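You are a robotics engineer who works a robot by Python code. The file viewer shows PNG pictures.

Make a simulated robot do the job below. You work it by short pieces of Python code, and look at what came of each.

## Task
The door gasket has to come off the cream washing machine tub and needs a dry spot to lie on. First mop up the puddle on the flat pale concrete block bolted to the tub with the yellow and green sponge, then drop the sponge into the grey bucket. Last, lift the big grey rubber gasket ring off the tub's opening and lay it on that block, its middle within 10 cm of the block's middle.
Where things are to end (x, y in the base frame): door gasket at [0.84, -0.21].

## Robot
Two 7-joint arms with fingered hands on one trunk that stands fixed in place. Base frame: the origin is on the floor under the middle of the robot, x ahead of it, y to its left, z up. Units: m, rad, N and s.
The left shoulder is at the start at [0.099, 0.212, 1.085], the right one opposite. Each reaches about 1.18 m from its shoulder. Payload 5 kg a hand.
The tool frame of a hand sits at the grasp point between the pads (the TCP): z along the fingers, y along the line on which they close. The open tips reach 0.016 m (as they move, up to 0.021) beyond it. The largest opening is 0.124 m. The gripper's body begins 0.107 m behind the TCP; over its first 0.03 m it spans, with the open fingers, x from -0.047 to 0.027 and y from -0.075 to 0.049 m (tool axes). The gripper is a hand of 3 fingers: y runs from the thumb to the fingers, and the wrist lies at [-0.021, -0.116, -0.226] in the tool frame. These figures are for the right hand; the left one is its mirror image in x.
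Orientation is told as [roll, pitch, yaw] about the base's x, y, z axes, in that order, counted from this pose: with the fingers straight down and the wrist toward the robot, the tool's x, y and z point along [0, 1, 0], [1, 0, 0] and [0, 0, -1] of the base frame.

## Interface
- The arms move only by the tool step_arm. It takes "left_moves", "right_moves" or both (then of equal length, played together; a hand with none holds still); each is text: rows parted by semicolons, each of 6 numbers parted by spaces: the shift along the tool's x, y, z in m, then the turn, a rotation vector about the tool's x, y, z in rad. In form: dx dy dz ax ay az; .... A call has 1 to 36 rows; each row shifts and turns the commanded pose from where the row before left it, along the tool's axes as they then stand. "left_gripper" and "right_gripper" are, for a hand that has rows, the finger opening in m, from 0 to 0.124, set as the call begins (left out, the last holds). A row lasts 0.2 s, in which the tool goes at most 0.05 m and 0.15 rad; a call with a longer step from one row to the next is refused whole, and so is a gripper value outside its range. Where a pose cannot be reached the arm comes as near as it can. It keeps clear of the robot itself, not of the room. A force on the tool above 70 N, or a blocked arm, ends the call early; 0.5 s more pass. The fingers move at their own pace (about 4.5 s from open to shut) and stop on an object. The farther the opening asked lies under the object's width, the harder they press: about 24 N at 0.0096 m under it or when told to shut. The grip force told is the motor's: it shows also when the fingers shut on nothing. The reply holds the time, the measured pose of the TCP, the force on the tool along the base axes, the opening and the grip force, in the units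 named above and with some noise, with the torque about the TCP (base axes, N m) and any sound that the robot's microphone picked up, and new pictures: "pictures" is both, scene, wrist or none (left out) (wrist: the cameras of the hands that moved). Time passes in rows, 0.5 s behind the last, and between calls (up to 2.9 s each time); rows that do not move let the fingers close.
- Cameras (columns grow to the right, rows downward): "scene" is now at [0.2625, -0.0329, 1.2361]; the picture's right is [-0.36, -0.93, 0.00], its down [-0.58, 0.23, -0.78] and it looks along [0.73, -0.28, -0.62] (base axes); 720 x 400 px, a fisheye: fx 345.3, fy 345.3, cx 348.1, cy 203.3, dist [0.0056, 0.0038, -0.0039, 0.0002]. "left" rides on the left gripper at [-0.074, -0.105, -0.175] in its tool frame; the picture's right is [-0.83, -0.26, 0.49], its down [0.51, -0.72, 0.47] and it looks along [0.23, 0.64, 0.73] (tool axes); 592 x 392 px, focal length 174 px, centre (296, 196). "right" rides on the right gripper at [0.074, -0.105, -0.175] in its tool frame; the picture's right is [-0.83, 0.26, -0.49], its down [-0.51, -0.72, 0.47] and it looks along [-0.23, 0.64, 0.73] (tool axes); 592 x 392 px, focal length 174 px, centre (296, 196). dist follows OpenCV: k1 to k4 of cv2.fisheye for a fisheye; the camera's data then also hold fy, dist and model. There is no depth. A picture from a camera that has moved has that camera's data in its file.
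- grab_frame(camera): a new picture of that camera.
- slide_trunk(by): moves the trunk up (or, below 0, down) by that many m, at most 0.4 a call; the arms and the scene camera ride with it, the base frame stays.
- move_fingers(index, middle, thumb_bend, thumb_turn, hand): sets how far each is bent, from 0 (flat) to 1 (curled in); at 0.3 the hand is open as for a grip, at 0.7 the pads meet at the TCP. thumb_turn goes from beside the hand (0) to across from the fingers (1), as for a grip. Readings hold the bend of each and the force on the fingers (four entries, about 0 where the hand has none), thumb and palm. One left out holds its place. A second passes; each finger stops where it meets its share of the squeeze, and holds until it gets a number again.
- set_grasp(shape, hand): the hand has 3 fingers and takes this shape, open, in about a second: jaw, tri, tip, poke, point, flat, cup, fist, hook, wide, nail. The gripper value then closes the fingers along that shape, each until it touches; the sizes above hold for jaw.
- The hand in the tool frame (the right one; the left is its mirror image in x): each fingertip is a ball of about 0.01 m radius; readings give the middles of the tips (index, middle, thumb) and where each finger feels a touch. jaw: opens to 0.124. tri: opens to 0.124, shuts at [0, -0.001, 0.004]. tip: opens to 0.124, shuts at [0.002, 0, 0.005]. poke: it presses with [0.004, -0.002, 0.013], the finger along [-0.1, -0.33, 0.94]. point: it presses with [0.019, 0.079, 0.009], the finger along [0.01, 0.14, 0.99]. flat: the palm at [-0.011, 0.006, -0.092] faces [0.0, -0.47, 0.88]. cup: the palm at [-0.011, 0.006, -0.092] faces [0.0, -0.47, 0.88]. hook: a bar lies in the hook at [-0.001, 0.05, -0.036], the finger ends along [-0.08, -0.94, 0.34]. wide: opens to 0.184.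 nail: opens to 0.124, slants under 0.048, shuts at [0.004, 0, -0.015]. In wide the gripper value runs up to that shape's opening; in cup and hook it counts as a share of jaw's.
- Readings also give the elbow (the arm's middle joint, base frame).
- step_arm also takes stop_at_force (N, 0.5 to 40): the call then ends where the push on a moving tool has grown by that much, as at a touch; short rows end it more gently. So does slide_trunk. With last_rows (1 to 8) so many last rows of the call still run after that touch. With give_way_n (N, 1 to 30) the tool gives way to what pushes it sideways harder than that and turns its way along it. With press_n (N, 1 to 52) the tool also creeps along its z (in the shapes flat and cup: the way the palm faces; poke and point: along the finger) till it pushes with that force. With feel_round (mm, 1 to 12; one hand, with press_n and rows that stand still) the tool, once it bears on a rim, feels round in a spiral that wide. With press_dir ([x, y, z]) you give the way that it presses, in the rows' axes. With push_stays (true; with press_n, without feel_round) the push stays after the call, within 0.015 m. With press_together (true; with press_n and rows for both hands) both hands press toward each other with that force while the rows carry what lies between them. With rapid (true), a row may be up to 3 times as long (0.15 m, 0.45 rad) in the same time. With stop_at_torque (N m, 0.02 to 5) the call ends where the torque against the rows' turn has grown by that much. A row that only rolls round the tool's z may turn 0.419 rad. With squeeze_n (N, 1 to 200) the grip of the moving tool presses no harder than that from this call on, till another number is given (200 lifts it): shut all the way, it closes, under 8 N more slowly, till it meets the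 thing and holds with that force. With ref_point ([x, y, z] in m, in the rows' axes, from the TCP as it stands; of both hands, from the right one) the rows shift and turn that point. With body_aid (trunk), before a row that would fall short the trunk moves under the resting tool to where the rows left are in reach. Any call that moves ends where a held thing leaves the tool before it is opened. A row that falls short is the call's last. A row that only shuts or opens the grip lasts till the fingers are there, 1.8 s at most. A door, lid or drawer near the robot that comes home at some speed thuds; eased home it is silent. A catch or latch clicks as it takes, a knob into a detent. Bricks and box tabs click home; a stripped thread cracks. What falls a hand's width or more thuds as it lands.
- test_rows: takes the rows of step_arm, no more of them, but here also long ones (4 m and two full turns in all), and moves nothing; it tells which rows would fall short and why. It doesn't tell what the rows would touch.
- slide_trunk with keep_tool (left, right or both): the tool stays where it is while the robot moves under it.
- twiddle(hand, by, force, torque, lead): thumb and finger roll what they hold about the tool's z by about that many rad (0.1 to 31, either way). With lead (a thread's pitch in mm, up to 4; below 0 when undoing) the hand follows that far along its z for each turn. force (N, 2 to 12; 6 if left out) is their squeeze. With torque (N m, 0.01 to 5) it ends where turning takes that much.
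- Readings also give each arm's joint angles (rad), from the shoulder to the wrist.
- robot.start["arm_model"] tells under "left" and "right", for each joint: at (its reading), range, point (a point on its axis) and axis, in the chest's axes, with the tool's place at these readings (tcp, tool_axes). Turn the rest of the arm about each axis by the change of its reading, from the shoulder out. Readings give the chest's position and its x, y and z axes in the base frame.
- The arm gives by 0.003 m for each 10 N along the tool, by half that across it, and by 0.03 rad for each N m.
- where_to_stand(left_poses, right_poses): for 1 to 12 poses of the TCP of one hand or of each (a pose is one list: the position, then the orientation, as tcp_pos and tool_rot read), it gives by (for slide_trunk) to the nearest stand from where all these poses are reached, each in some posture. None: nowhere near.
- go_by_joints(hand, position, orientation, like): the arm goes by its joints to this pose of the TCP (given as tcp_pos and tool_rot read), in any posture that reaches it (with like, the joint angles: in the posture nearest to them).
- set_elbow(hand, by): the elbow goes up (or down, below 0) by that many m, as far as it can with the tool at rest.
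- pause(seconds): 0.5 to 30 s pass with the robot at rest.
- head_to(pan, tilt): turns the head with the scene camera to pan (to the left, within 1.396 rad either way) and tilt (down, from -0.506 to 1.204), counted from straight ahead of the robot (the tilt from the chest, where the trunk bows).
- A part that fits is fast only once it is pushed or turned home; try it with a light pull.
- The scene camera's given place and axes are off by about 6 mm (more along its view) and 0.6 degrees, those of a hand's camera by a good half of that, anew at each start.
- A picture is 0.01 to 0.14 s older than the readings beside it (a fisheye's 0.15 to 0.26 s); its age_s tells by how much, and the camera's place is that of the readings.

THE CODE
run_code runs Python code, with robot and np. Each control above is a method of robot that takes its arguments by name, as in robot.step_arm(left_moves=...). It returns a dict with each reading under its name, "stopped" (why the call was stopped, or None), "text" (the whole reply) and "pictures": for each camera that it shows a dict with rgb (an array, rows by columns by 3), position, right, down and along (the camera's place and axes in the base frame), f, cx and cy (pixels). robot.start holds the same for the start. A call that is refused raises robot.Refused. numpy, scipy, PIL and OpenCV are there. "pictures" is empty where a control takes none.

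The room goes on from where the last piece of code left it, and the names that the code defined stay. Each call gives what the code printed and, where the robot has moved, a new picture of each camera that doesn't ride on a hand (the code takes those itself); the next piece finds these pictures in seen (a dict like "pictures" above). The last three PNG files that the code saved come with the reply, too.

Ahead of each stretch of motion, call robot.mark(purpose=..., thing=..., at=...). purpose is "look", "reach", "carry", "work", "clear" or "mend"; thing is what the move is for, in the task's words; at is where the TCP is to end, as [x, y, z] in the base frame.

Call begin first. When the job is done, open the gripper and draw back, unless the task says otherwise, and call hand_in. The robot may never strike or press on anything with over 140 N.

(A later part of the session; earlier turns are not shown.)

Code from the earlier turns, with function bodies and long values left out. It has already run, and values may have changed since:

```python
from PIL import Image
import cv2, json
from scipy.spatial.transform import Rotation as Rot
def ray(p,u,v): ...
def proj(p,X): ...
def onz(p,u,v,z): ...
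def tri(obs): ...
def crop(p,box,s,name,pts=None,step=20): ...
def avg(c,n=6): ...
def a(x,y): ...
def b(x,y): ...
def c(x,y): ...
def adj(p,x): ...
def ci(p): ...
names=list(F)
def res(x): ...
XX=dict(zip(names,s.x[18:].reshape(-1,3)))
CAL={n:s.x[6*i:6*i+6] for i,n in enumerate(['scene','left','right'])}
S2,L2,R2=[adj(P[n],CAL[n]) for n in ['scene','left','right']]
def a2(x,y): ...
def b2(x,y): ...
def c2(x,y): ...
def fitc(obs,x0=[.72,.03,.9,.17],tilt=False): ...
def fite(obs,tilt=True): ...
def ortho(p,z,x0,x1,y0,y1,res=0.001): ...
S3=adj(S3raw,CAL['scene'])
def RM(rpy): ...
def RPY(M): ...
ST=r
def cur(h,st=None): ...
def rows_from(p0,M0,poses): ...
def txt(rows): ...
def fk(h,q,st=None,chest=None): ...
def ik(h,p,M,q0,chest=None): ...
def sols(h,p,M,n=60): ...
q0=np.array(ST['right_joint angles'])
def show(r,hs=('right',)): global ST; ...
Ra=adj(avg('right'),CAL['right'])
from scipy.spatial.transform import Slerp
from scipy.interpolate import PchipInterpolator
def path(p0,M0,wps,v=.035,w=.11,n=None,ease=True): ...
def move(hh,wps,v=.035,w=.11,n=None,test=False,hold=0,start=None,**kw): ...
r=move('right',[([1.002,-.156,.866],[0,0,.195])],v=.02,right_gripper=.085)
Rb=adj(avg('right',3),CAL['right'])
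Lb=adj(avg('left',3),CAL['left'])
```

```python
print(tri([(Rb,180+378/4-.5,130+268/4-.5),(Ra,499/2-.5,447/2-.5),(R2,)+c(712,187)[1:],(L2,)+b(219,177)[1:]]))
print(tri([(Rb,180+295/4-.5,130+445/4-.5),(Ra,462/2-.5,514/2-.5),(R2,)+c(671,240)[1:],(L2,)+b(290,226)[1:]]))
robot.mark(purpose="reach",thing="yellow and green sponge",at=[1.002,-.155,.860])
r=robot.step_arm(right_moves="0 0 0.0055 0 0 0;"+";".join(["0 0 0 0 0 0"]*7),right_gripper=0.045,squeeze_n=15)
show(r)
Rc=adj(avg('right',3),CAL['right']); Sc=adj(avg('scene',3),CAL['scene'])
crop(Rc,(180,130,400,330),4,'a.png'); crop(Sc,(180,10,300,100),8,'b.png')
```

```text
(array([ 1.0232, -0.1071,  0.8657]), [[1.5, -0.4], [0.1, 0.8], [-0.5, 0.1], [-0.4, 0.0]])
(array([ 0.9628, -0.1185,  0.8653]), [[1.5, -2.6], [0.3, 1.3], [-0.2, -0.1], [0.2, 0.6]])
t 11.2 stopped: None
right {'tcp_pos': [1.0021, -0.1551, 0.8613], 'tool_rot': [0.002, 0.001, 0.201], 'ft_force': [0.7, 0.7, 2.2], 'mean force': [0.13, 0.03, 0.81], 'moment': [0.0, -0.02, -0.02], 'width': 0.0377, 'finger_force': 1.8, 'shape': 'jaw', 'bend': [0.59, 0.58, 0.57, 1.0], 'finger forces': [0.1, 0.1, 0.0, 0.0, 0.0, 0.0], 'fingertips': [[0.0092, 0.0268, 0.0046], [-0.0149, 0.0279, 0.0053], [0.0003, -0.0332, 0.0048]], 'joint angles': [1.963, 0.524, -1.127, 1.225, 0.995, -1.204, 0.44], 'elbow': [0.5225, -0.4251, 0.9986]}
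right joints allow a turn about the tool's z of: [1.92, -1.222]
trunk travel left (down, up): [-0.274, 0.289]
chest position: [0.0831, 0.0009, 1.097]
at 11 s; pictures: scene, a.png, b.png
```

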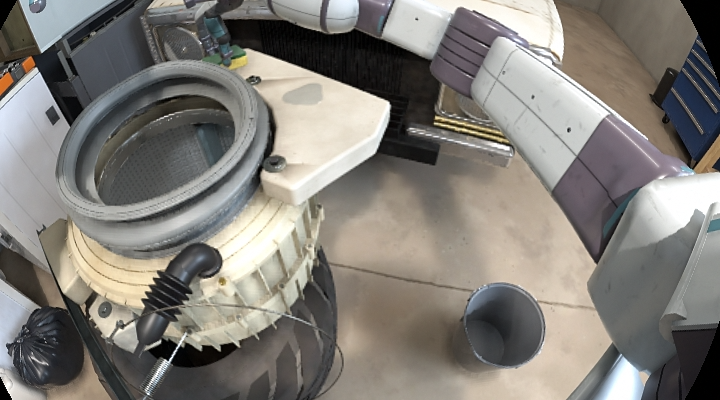

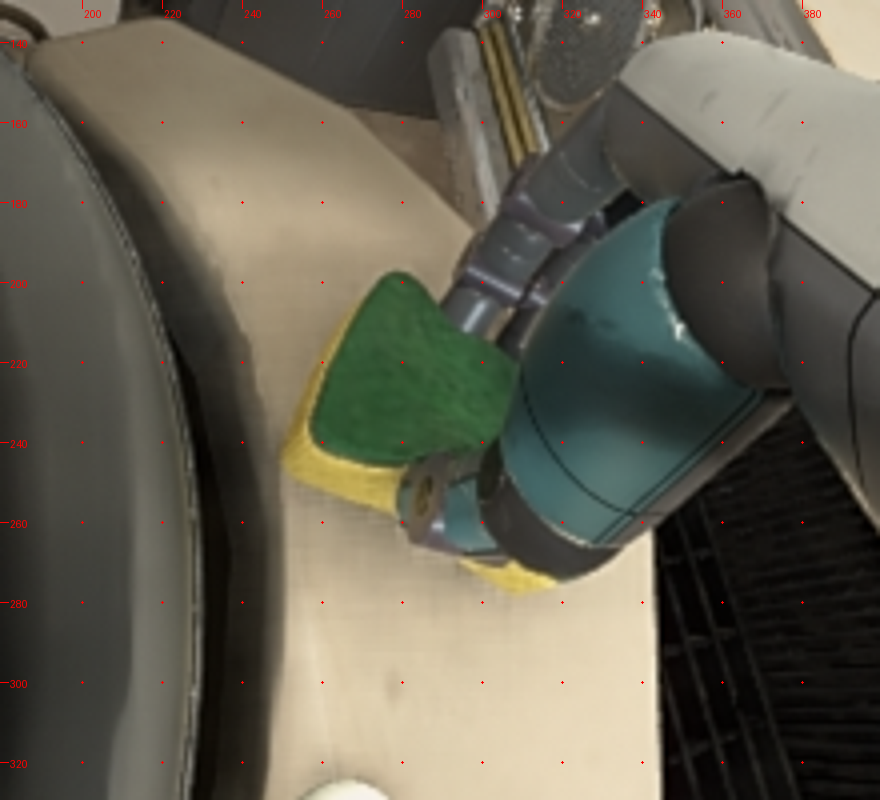

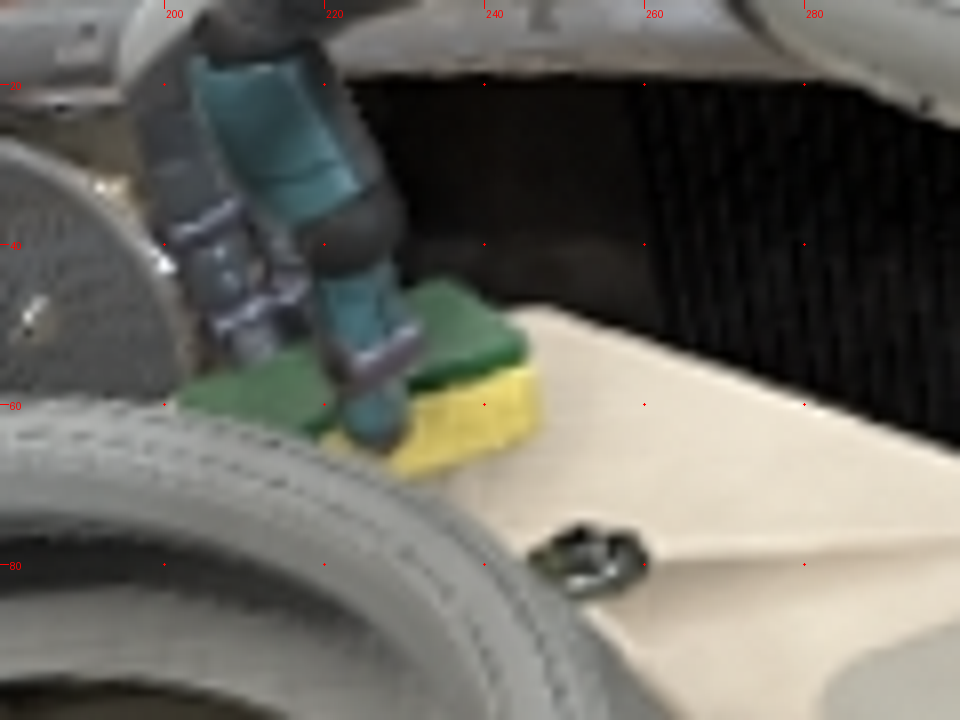

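```python
robot.mark(purpose="carry",thing="yellow and green sponge",at=[.828,-.258,.872])
r=move('right',[([.998,-.165,.895],[0,0,.19]),([.94,-.225,.91],[0,0,.15]),([.85,-.256,.9],[0,0,.1]),([.828,-.258,.872],[0,0,.1])],v=.025)
Rd=adj(avg('right',3),CAL['right']); Sd=adj(avg('scene',3),CAL['scene'])
crop(Rd,(180,150,400,392),4,'a.png'); crop(Sd,(230,20,400,150),6,'b.png')
ortho(Rd,.836,.62,.95,-.42,-.1,res=.0004).save('c.png')
```

```text
t 14.2 stopped: None
right {'tcp_pos': [0.8284, -0.2588, 0.8718], 'tool_rot': [-0.001, 0.001, 0.101], 'ft_force': [0.4, -0.5, -0.3], 'moment': [0.0, -0.04, -0.01], 'width': 0.0404, 'finger_force': 0.6, 'shape': 'jaw', 'bend': [0.59, 0.59, 0.55, 1.0], 'finger forces': [0.1, 0.1, 0.0, 0.0, 0.0, 0.0], 'fingertips': [[0.0092, 0.0268, 0.0046], [-0.0152, 0.0269, 0.0046], [-0.0004, -0.0372, 0.0043]], 'joint angles': [1.855, 0.939, -1.082, 1.822, 1.0, -1.323, 0.714], 'elbow': [0.3946, -0.5803, 0.9966]}
right joints allow a turn about the tool's z of: [2.443, -3.491]
trunk travel left (down, up): [-0.274, 0.289]
chest position: [0.0833, 0.0007, 1.0962]
at 14 s; pictures: scene, a.png, b.png, c.png
```

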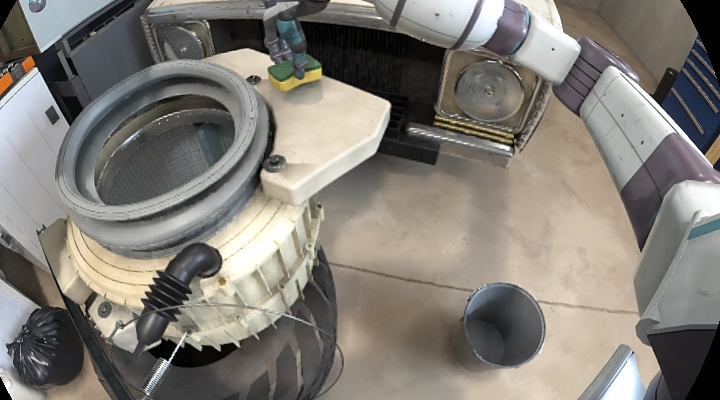

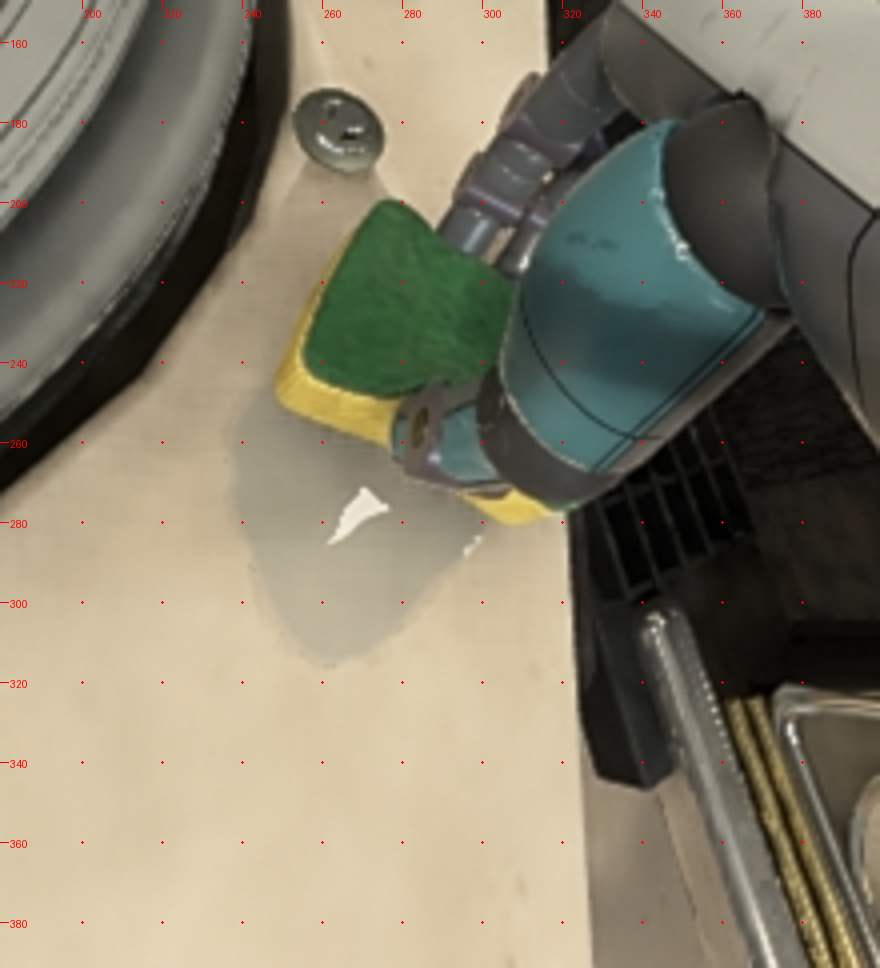

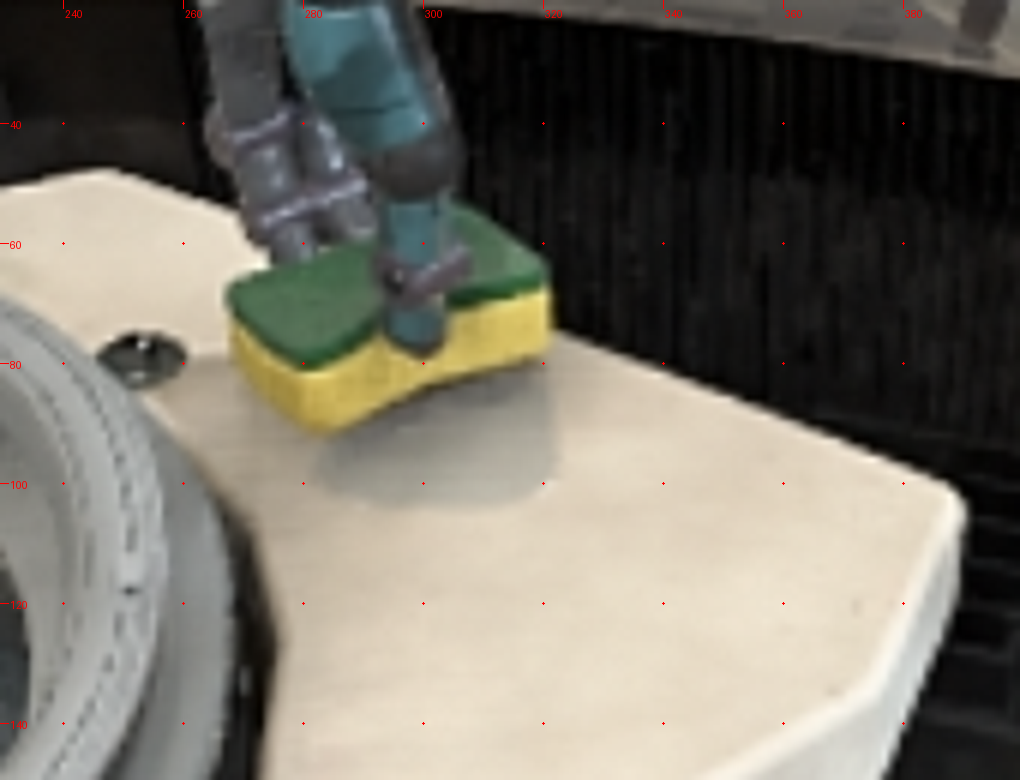

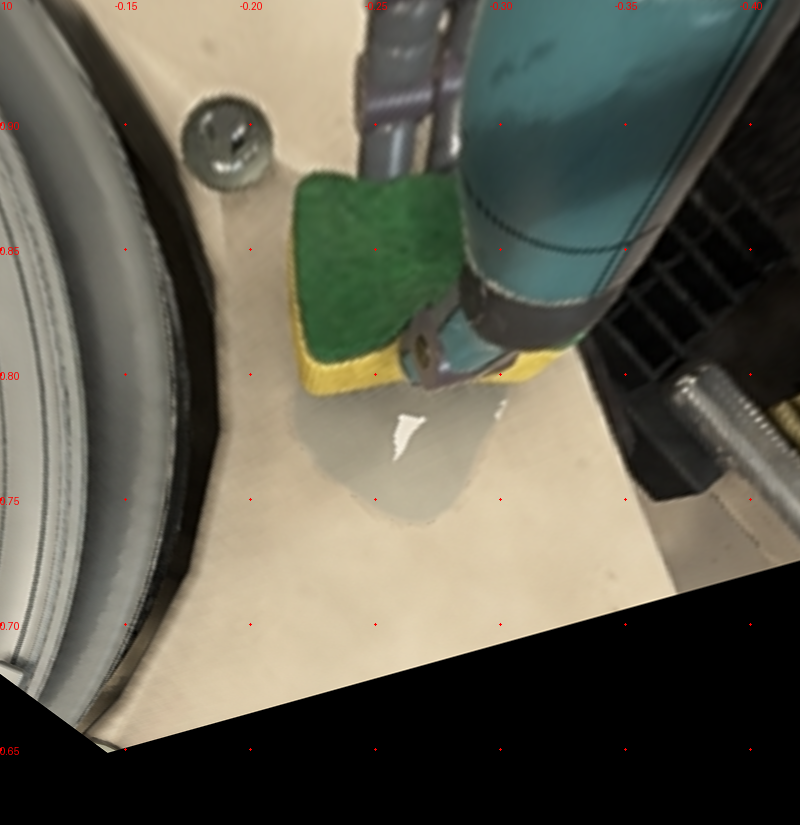

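```python
robot.mark(purpose="work",thing="puddle on the concrete block",at=[.826,-.259,.856])
r=move('right',[([.826,-.259,.856],[0,0,.1])],n=5,hold=4,right_gripper=.033)
Re=adj(avg('right',3),CAL['right']); Se=adj(avg('scene',3),CAL['scene'])
crop(Re,(180,150,400,392),4,'a.png'); crop(Se,(230,20,400,150),6,'b.png')
```

```text
t 16.2 stopped: None
right {'tcp_pos': [0.8265, -0.2569, 0.8582], 'tool_rot': [0.001, -0.005, 0.094], 'ft_force': [2.8, 0.8, 4.6], 'mean force': [1.67, 0.42, 4.63], 'moment': [0.0, -0.01, 0.01], 'width': 0.032, 'finger_force': 0.4, 'shape': 'jaw', 'bend': [0.6, 0.6, 0.56, 1.0], 'finger forces': [0.0, 0.0, 0.2, 0.0, 0.0, 0.0], 'fingertips': [[0.0096, 0.0239, 0.005], [-0.0167, 0.0237, 0.0059], [-0.0012, -0.0326, 0.004]], 'joint angles': [1.833, 0.944, -1.084, 1.833, 0.979, -1.306, 0.731], 'elbow': [0.3903, -0.583, 0.9886]}
right joints allow a turn about the tool's z of: [2.443, -3.491]
trunk travel left (down, up): [-0.274, 0.289]
chest position: [0.0831, 0.001, 1.0963]
at 16 s; pictures: scene, a.png, b.png
```

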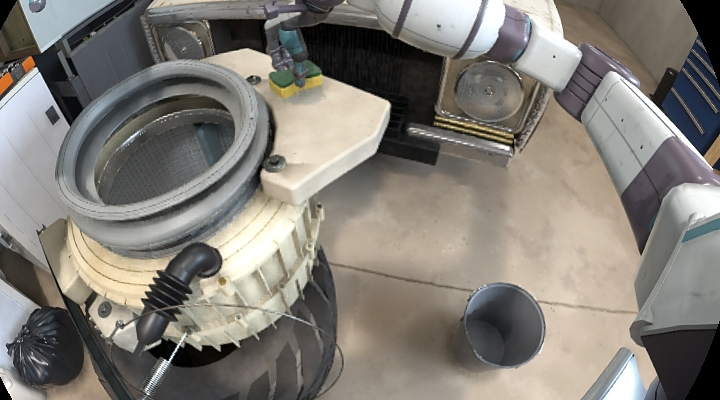

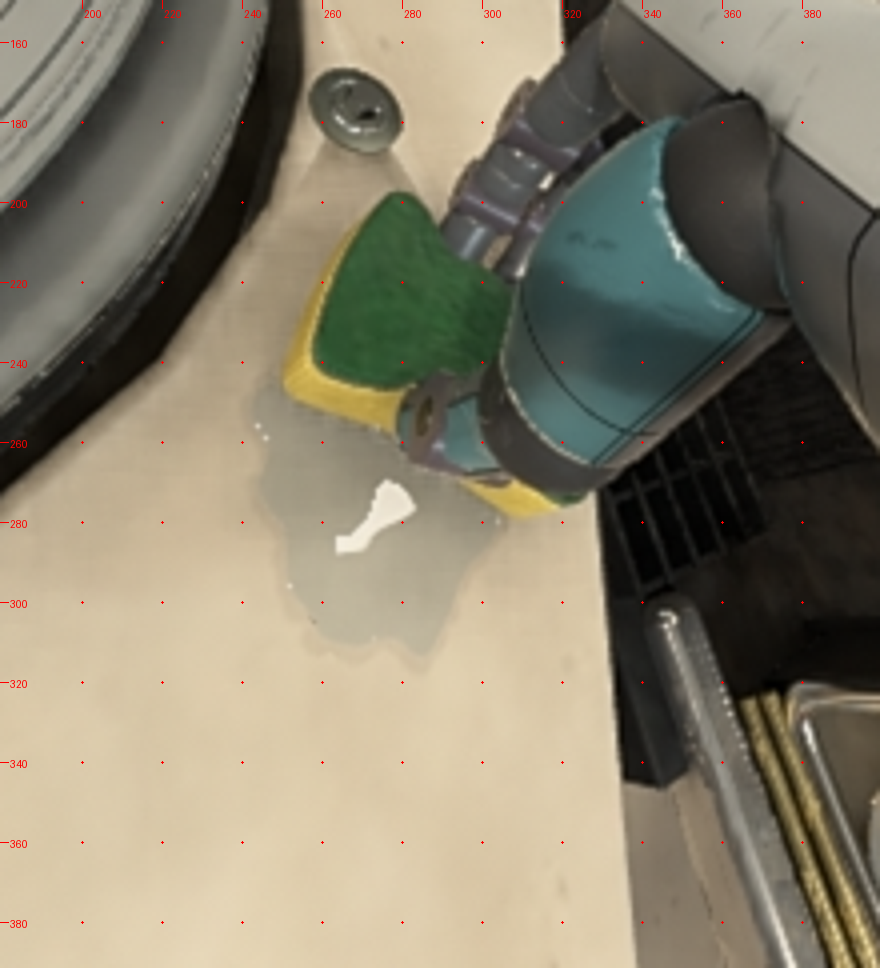

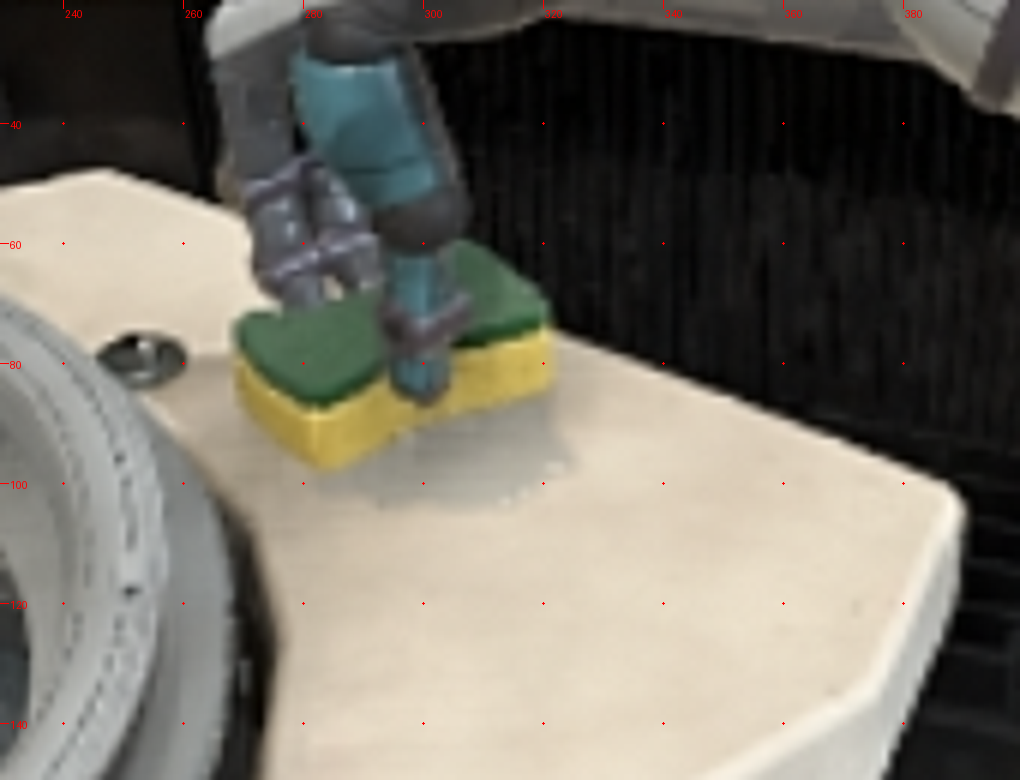

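```python
robot.mark(purpose="work",thing="puddle on the concrete block",at=[.725,-.268,.858])
p0,M0=cur('right')
r=move('right',[([.78,-.262,p0[2]],M0),([.725,-.268,p0[2]],M0)],n=30)
Re=adj(avg('right',3),CAL['right']); Se=adj(avg('scene',3),CAL['scene']); Le=adj(avg('left',3),CAL['left'])
crop(Re,(180,100,400,392),4,'a.png'); crop(Se,(230,20,400,150),6,'b.png'); ortho(Le,.836,.62,.95,-.42,-.1,res=.0004).save('c.png')
```

```text
t 22.5 stopped: None
right {'tcp_pos': [0.7252, -0.2706, 0.8587], 'tool_rot': [0.001, -0.007, 0.095], 'ft_force': [1.8, 0.8, 4.4], 'moment': [-0.02, -0.04, 0.03], 'width': 0.0326, 'finger_force': 0.5, 'shape': 'jaw', 'bend': [0.6, 0.6, 0.56, 1.0], 'finger forces': [0.1, 0.0, 0.0, 0.0, 0.0, 0.1], 'fingertips': [[0.0091, 0.0248, 0.005], [-0.016, 0.0254, 0.0065], [-0.0012, -0.0326, 0.004]], 'joint angles': [1.77, 1.117, -1.056, 2.103, 0.99, -1.323, 0.845], 'elbow': [0.3223, -0.6281, 1.0008]}
right joints allow a turn about the tool's z of: [2.094, -3.665]
trunk travel left (down, up): [-0.274, 0.289]
chest position: [0.0833, 0.0009, 1.0961]
at 23 s; pictures: scene, a.png, b.png, c.png
```

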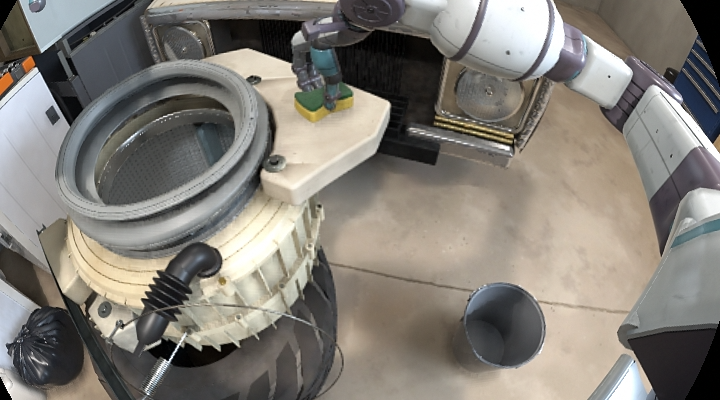

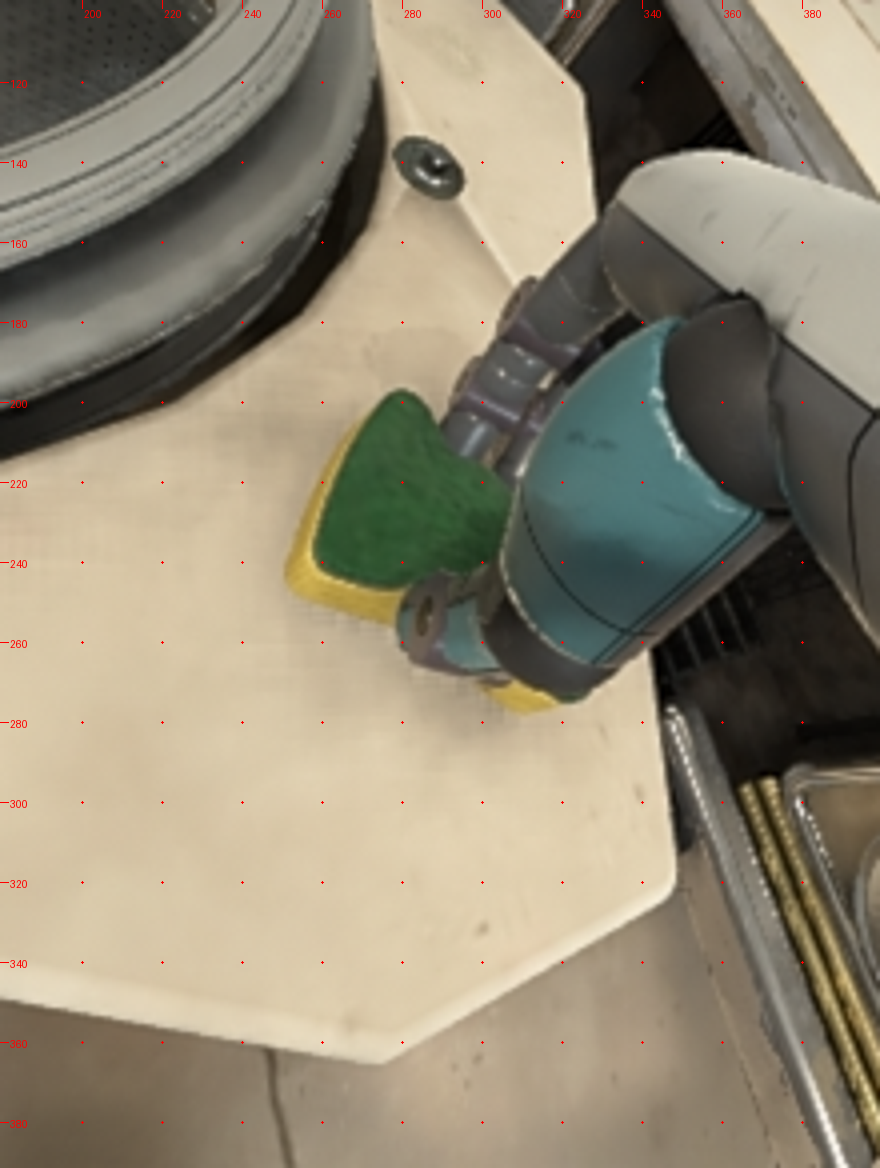

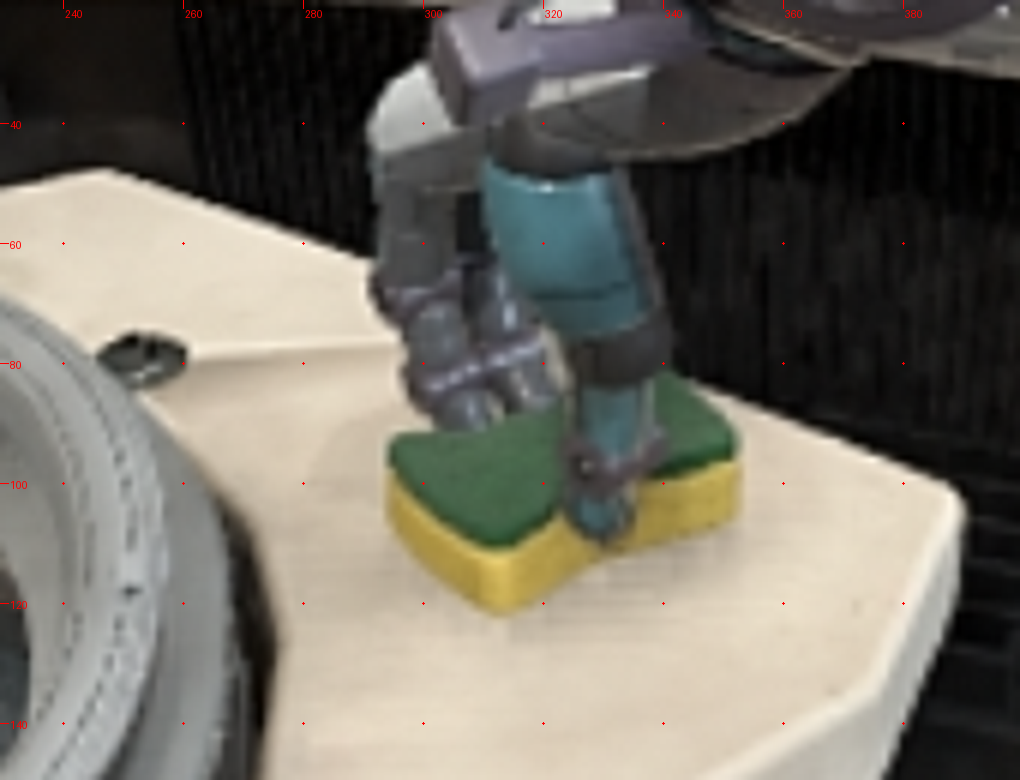

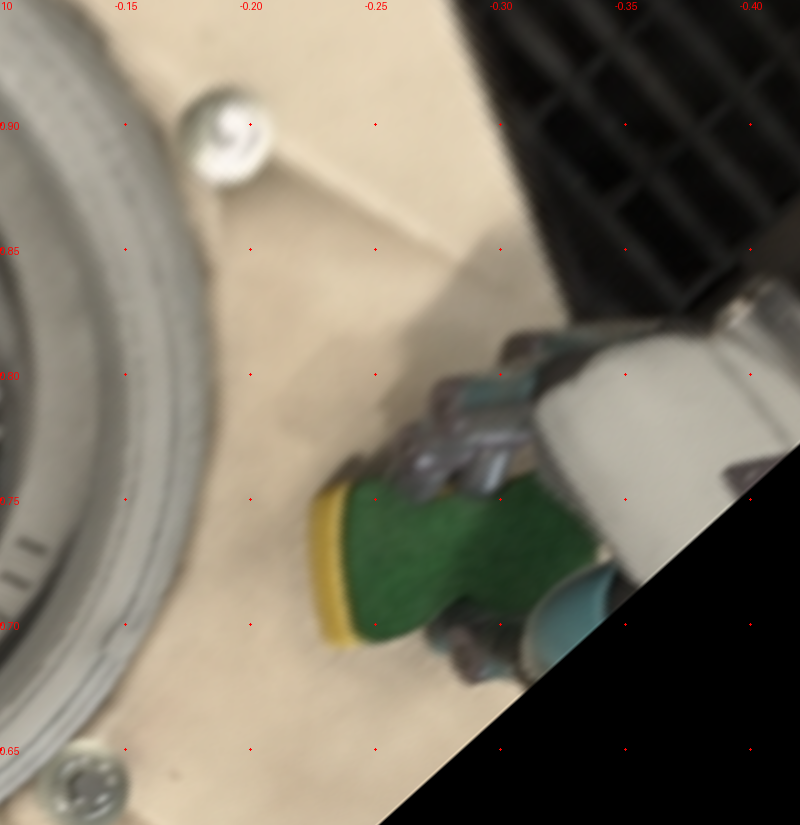

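```python
robot.mark(purpose="work",thing="puddle on the concrete block",at=[.825,-.25,.858])
p0,M0=cur('right')
r=move('right',[([.745,-.252,p0[2]],M0),([.78,-.246,p0[2]],M0),([.825,-.252,p0[2]],M0)],n=22)
Rf=adj(avg('right',4),CAL['right']); Sf=adj(avg('scene',4),CAL['scene']); Lf=adj(avg('left',4),CAL['left'])
ortho(Rf,.836,.62,.95,-.42,-.1,res=.0004).save('a.png'); crop(Sf,(230,20,400,150),6,'b.png'); ortho(Lf,.836,.62,.95,-.42,-.1,res=.0004).save('c.png')
```

```text
t 27.4 stopped: None
right {'tcp_pos': [0.8225, -0.2512, 0.8586], 'tool_rot': [0.001, 0.001, 0.097], 'ft_force': [-1.8, 0.4, 3.0], 'moment': [0.03, 0.09, 0.0], 'width': 0.0315, 'finger_force': 0.8, 'shape': 'jaw', 'bend': [0.61, 0.61, 0.57, 1.0], 'finger forces': [0.1, 0.0, 0.0, 0.1, 0.0, 0.0], 'fingertips': [[0.009, 0.0237, 0.0054], [-0.0163, 0.0227, 0.0059], [0.0003, -0.036, 0.0049]], 'joint angles': [1.836, 0.939, -1.089, 1.84, 0.979, -1.314, 0.742], 'elbow': [0.3929, -0.578, 0.9891]}
right joints allow a turn about the tool's z of: [2.443, -3.491]
trunk travel left (down, up): [-0.274, 0.289]
chest position: [0.0829, 0.001, 1.0962]
at 27 s; pictures: scene, a.png, b.png, c.png
```

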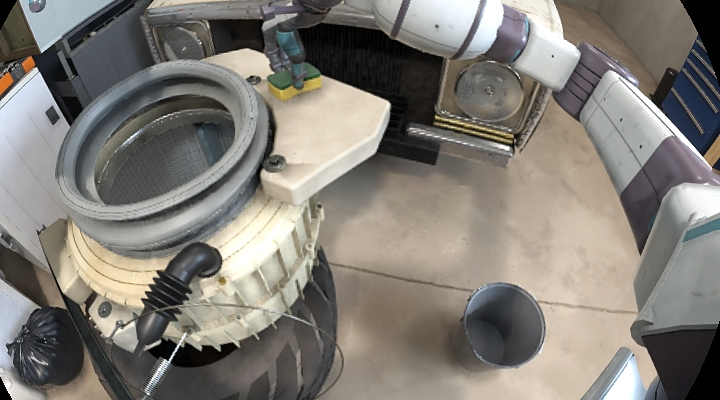

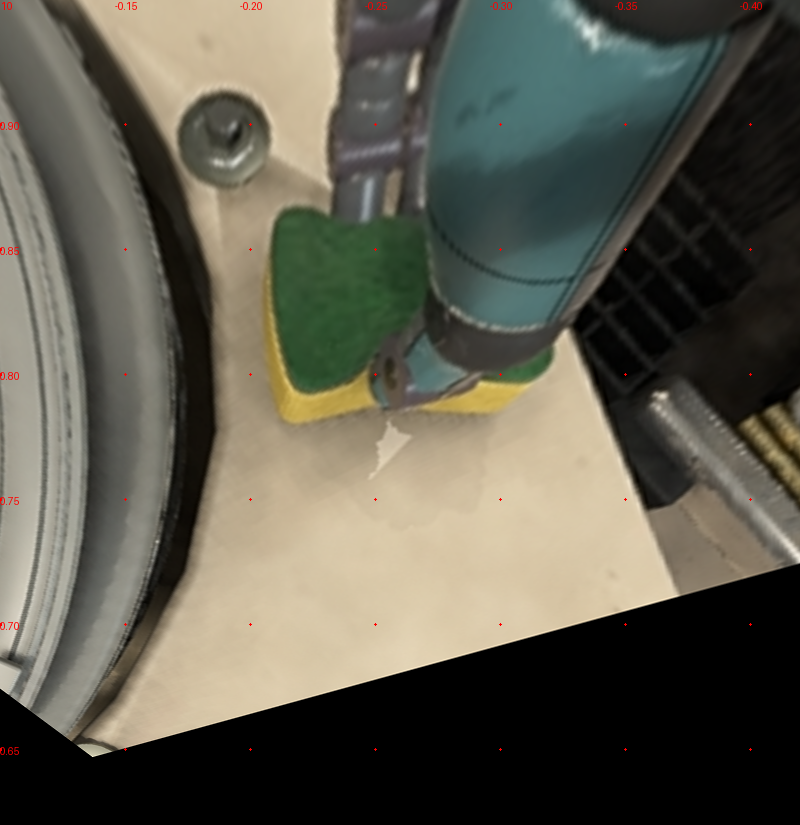

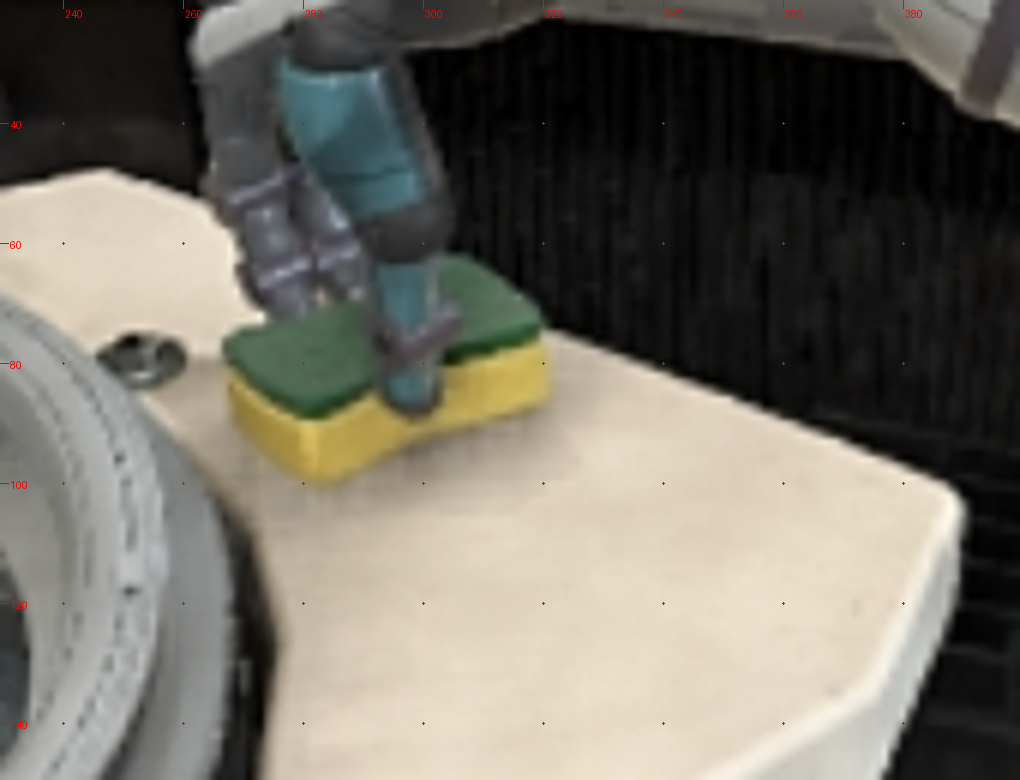

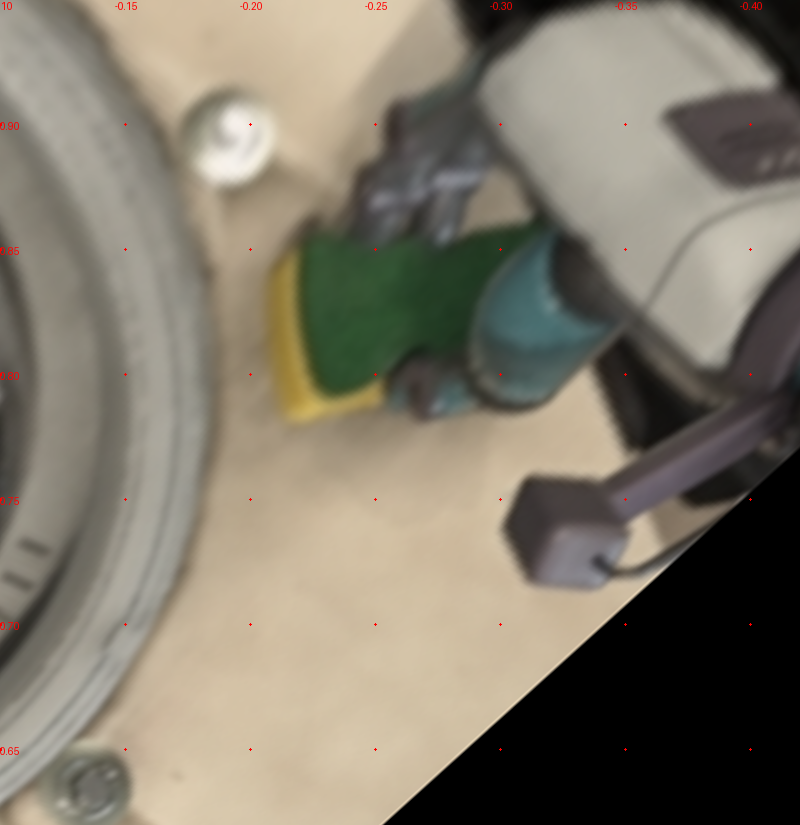

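```python
robot.mark(purpose="work",thing="puddle on the concrete block",at=[.725,-.275,.858])
p0,M0=cur('right')
r=move('right',[([.808,-.272,p0[2]],M0),([.775,-.274,p0[2]],M0),([.725,-.274,p0[2]],M0)],n=22)
robot.mark(purpose="carry",thing="yellow and green sponge",at=[.25,-.595,.33])
r=move('right',[([.715,-.28,.885],M0),([.65,-.35,.92],[0,0,.05])],v=.02)
Rg=adj(avg('right',4),CAL['right']); Sg=adj(avg('scene',4),CAL['scene']); Lg=adj(avg('left',4),CAL['left'])
crop(Rg,(180,100,400,330),4,'a.png'); crop(Sg,(230,20,420,150),6,'b.png'); ortho(Lg,.836,.62,.95,-.42,-.1,res=.0004).save('c.png')
```

```text
t 32.2 stopped: None
right {'tcp_pos': [0.7271, -0.275, 0.8594], 'tool_rot': [-0.001, -0.006, 0.096], 'ft_force': [1.8, 1.0, 4.1], 'moment': [0.0, 0.01, 0.03], 'width': 0.0307, 'finger_force': 0.5, 'shape': 'jaw', 'bend': [0.6, 0.6, 0.58, 1.0], 'finger forces': [0.0, 0.0, 0.0, 0.0, 0.1, 0.1], 'fingertips': [[0.009, 0.0237, 0.0054], [-0.0165, 0.023, 0.0062], [-0.0003, -0.0343, 0.0051]], 'joint angles': [1.766, 1.122, -1.054, 2.094, 0.993, -1.316, 0.833], 'elbow': [0.3211, -0.6301, 1.0045]}
right joints allow a turn about the tool's z of: [2.094, -3.665]
trunk travel left (down, up): [-0.274, 0.289]
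chest position: [0.0831, 0.001, 1.0969]
t 34.4 stopped: None
right {'tcp_pos': [0.6505, -0.3502, 0.918], 'tool_rot': [0.004, 0.005, 0.056], 'ft_force': [-1.1, 0.5, -0.2], 'moment': [-0.03, 0.01, -0.02], 'width': 0.0307, 'finger_force': 0.2, 'shape': 'jaw', 'bend': [0.6, 0.6, 0.58, 1.0], 'finger forces': [0.0, 0.0, 0.0, 0.1, 0.1, 0.0], 'fingertips': [[0.009, 0.0237, 0.0054], [-0.0165, 0.023, 0.0062], [-0.0003, -0.0343, 0.0051]], 'joint angles': [1.789, 1.372, -0.974, 2.225, 1.176, -1.309, 0.796], 'elbow': [0.2201, -0.6748, 1.0538]}
right joints allow a turn about the tool's z of: [2.094, -3.665]
trunk travel left (down, up): [-0.274, 0.289]
chest position: [0.0832, 0.0008, 1.0966]
at 34 s; pictures: scene, a.png, b.png, c.png
```

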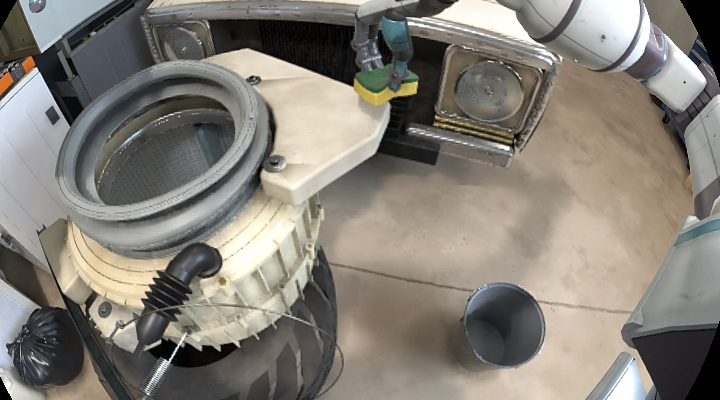

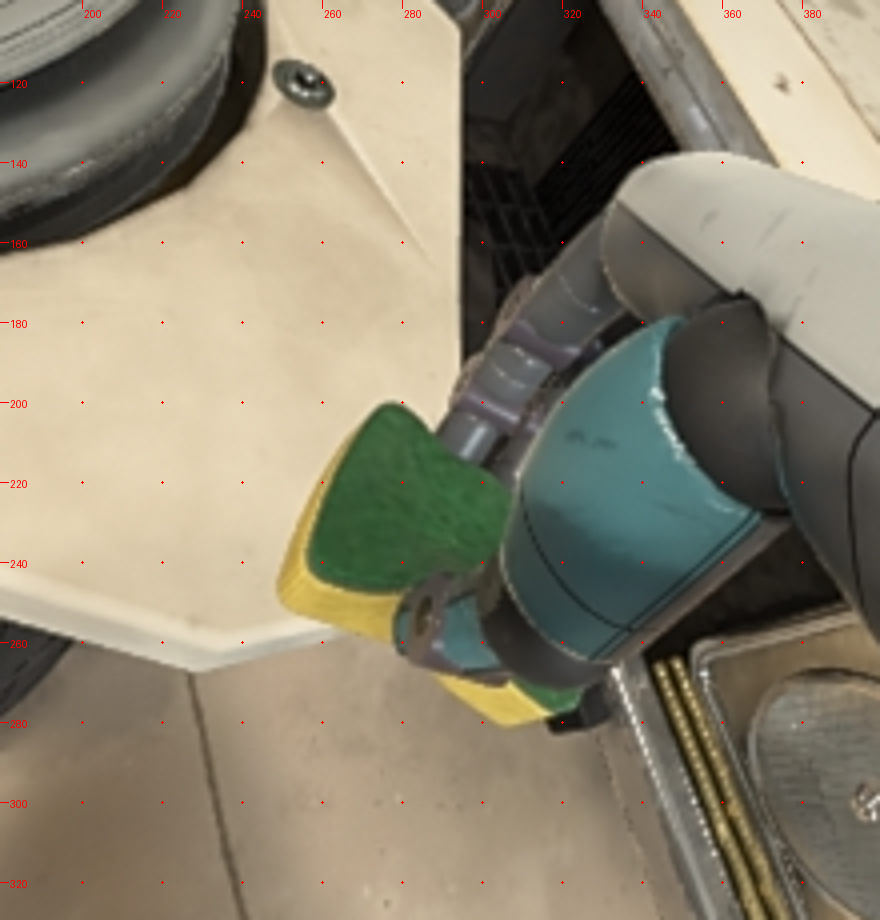

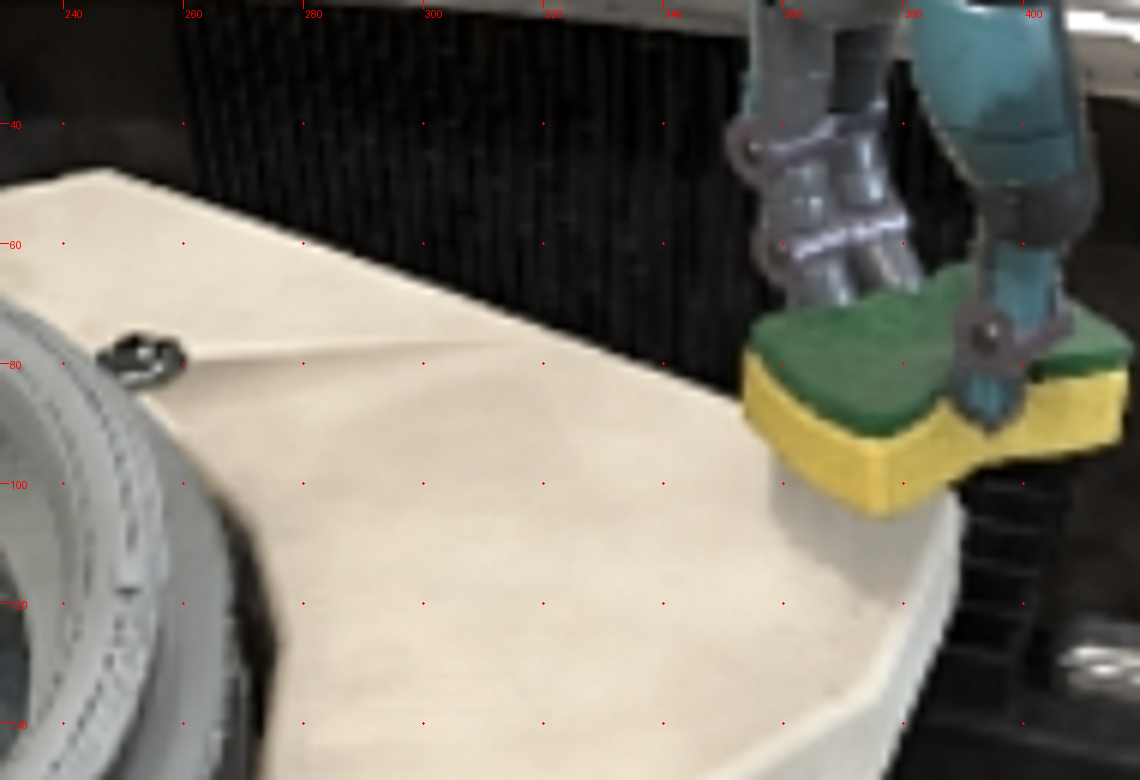

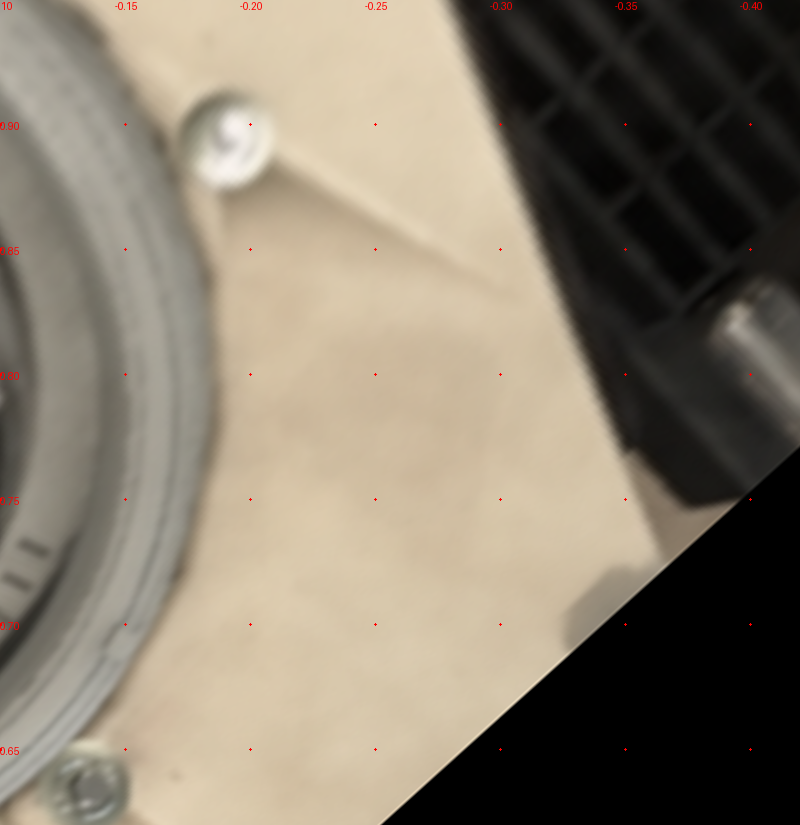

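```python
def ratio(A,B,name):
    def o(p):
        xs=np.arange(.98,.6,-.0005); ys=np.arange(-.1,-.42,-.0005)
        G=np.stack(np.meshgrid(xs,ys,indexing='ij'),-1).reshape(-1,2); G=np.c_[G,np.full(len(G),.836)]
        uv=proj(p,G).reshape(len(xs),len(ys),2).astype(np.float32)
        return cv2.remap(p['rgb'].astype(np.float32),uv[...,0],uv[...,1],cv2.INTER_CUBIC)
    B_=o(B)[...,0]; m=np.median(B_[450:560,250:400])
    return np.clip(128+(B_/m-1)*900,0,255).astype(np.uint8)
Sg=adj(avg('scene',10),CAL['scene']); Rg=adj(avg('right',10),CAL['right'])
Image.fromarray(np.hstack([ratio(S3,Sg,''),ratio(S3,Rg,'')])).save('a.png')
for yaw in (-.5,-.9):
  move('right',[([.52,-.49,.86],[0,0,yaw*.3]),([.33,-.59,.62],[0,0,yaw*.8]),([.255,-.595,.45],[0,0,yaw]),([.25,-.595,.31],[0,0,yaw])],v=.035,test=True)
```

```text
27 every row is in reach
right fingertips at the last pose, as now bent (base frame): [[0.273, -0.598, 0.305], [0.261, -0.62, 0.304], [0.218, -0.578, 0.305]]
27 every row is in reach
right fingertips at the last pose, as now bent (base frame): [[0.27, -0.608, 0.305], [0.25, -0.623, 0.304], [0.227, -0.568, 0.305]]
at 34 s; pictures: scene, a.png
```

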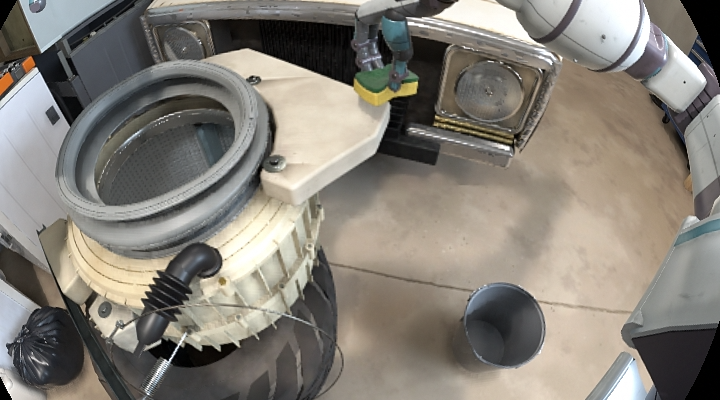

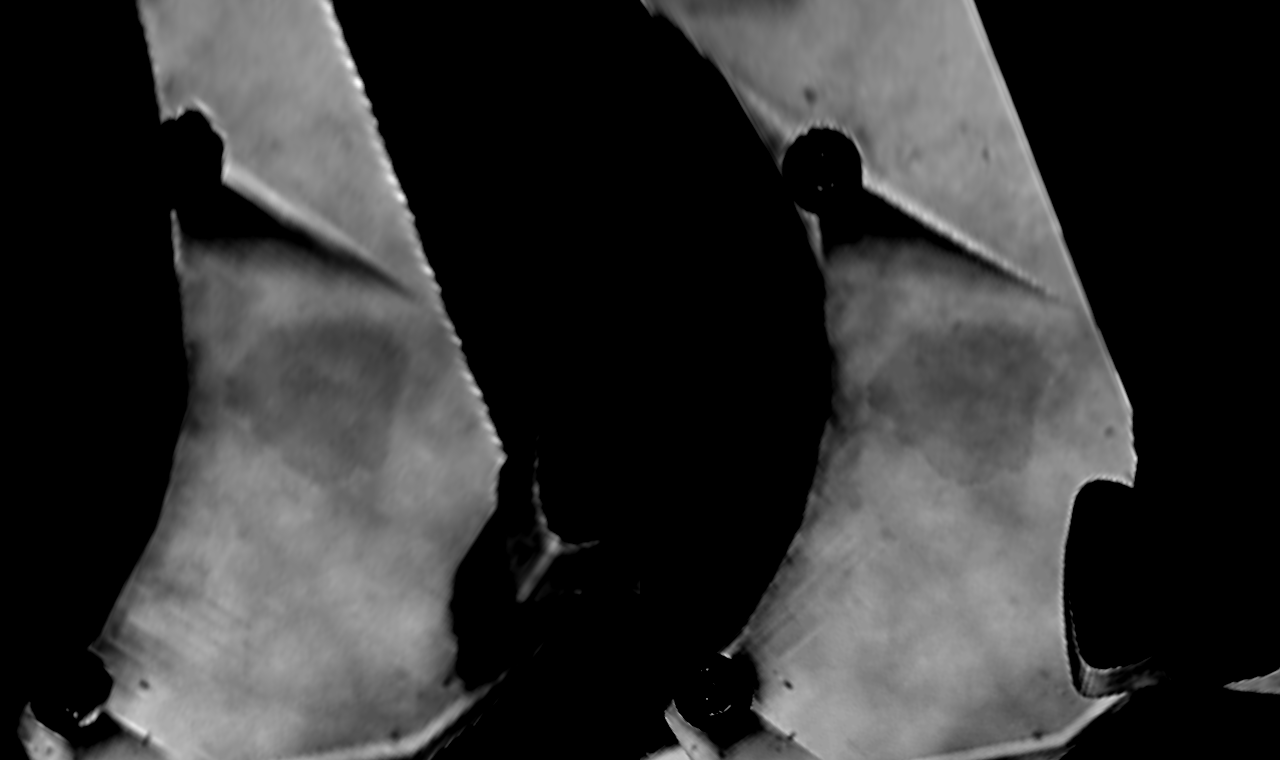

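```python
robot.mark(purpose="carry",thing="yellow and green sponge",at=[.25,-.595,.295])
yaw=-.7
r=move('right',[([.52,-.49,.87],[0,0,yaw*.3]),([.33,-.59,.62],[0,0,yaw*.8]),([.258,-.595,.44],[0,0,yaw]),([.252,-.597,.295],[0,0,yaw])],v=.032)
Rh=adj(avg('right',3),CAL['right'])
th=np.linspace(0,2*np.pi,24)
crop(Rh,(0,0,592,392),2,'a.png',step=40,pts=[proj(Rh,[.25+.135*np.cos(t),-.59+.135*np.sin(t),.265]) for t in th])
```

```text
t 40.9 stopped: None
right {'tcp_pos': [0.2495, -0.5972, 0.2965], 'tool_rot': [-0.001, -0.004, -0.706], 'ft_force': [0.0, 1.1, -0.4], 'moment': [0.0, 0.01, 0.02], 'width': 0.0302, 'finger_force': 0.4, 'shape': 'jaw', 'bend': [0.6, 0.6, 0.58, 1.0], 'finger forces': [0.1, 0.0, 0.0, 0.0, 0.0, 0.0], 'fingertips': [[0.009, 0.0237, 0.0054], [-0.0165, 0.023, 0.0062], [-0.0003, -0.0343, 0.0051]], 'joint angles': [1.183, 1.306, -2.133, 1.724, -0.503, -0.958, 2.829], 'elbow': [0.1646, -0.6657, 0.94]}
right joints allow a turn about the tool's z of: [2.793, -1.396]
trunk travel left (down, up): [-0.274, 0.289]
chest position: [0.0831, 0.0009, 1.0967]
at 41 s; pictures: scene, a.png
```

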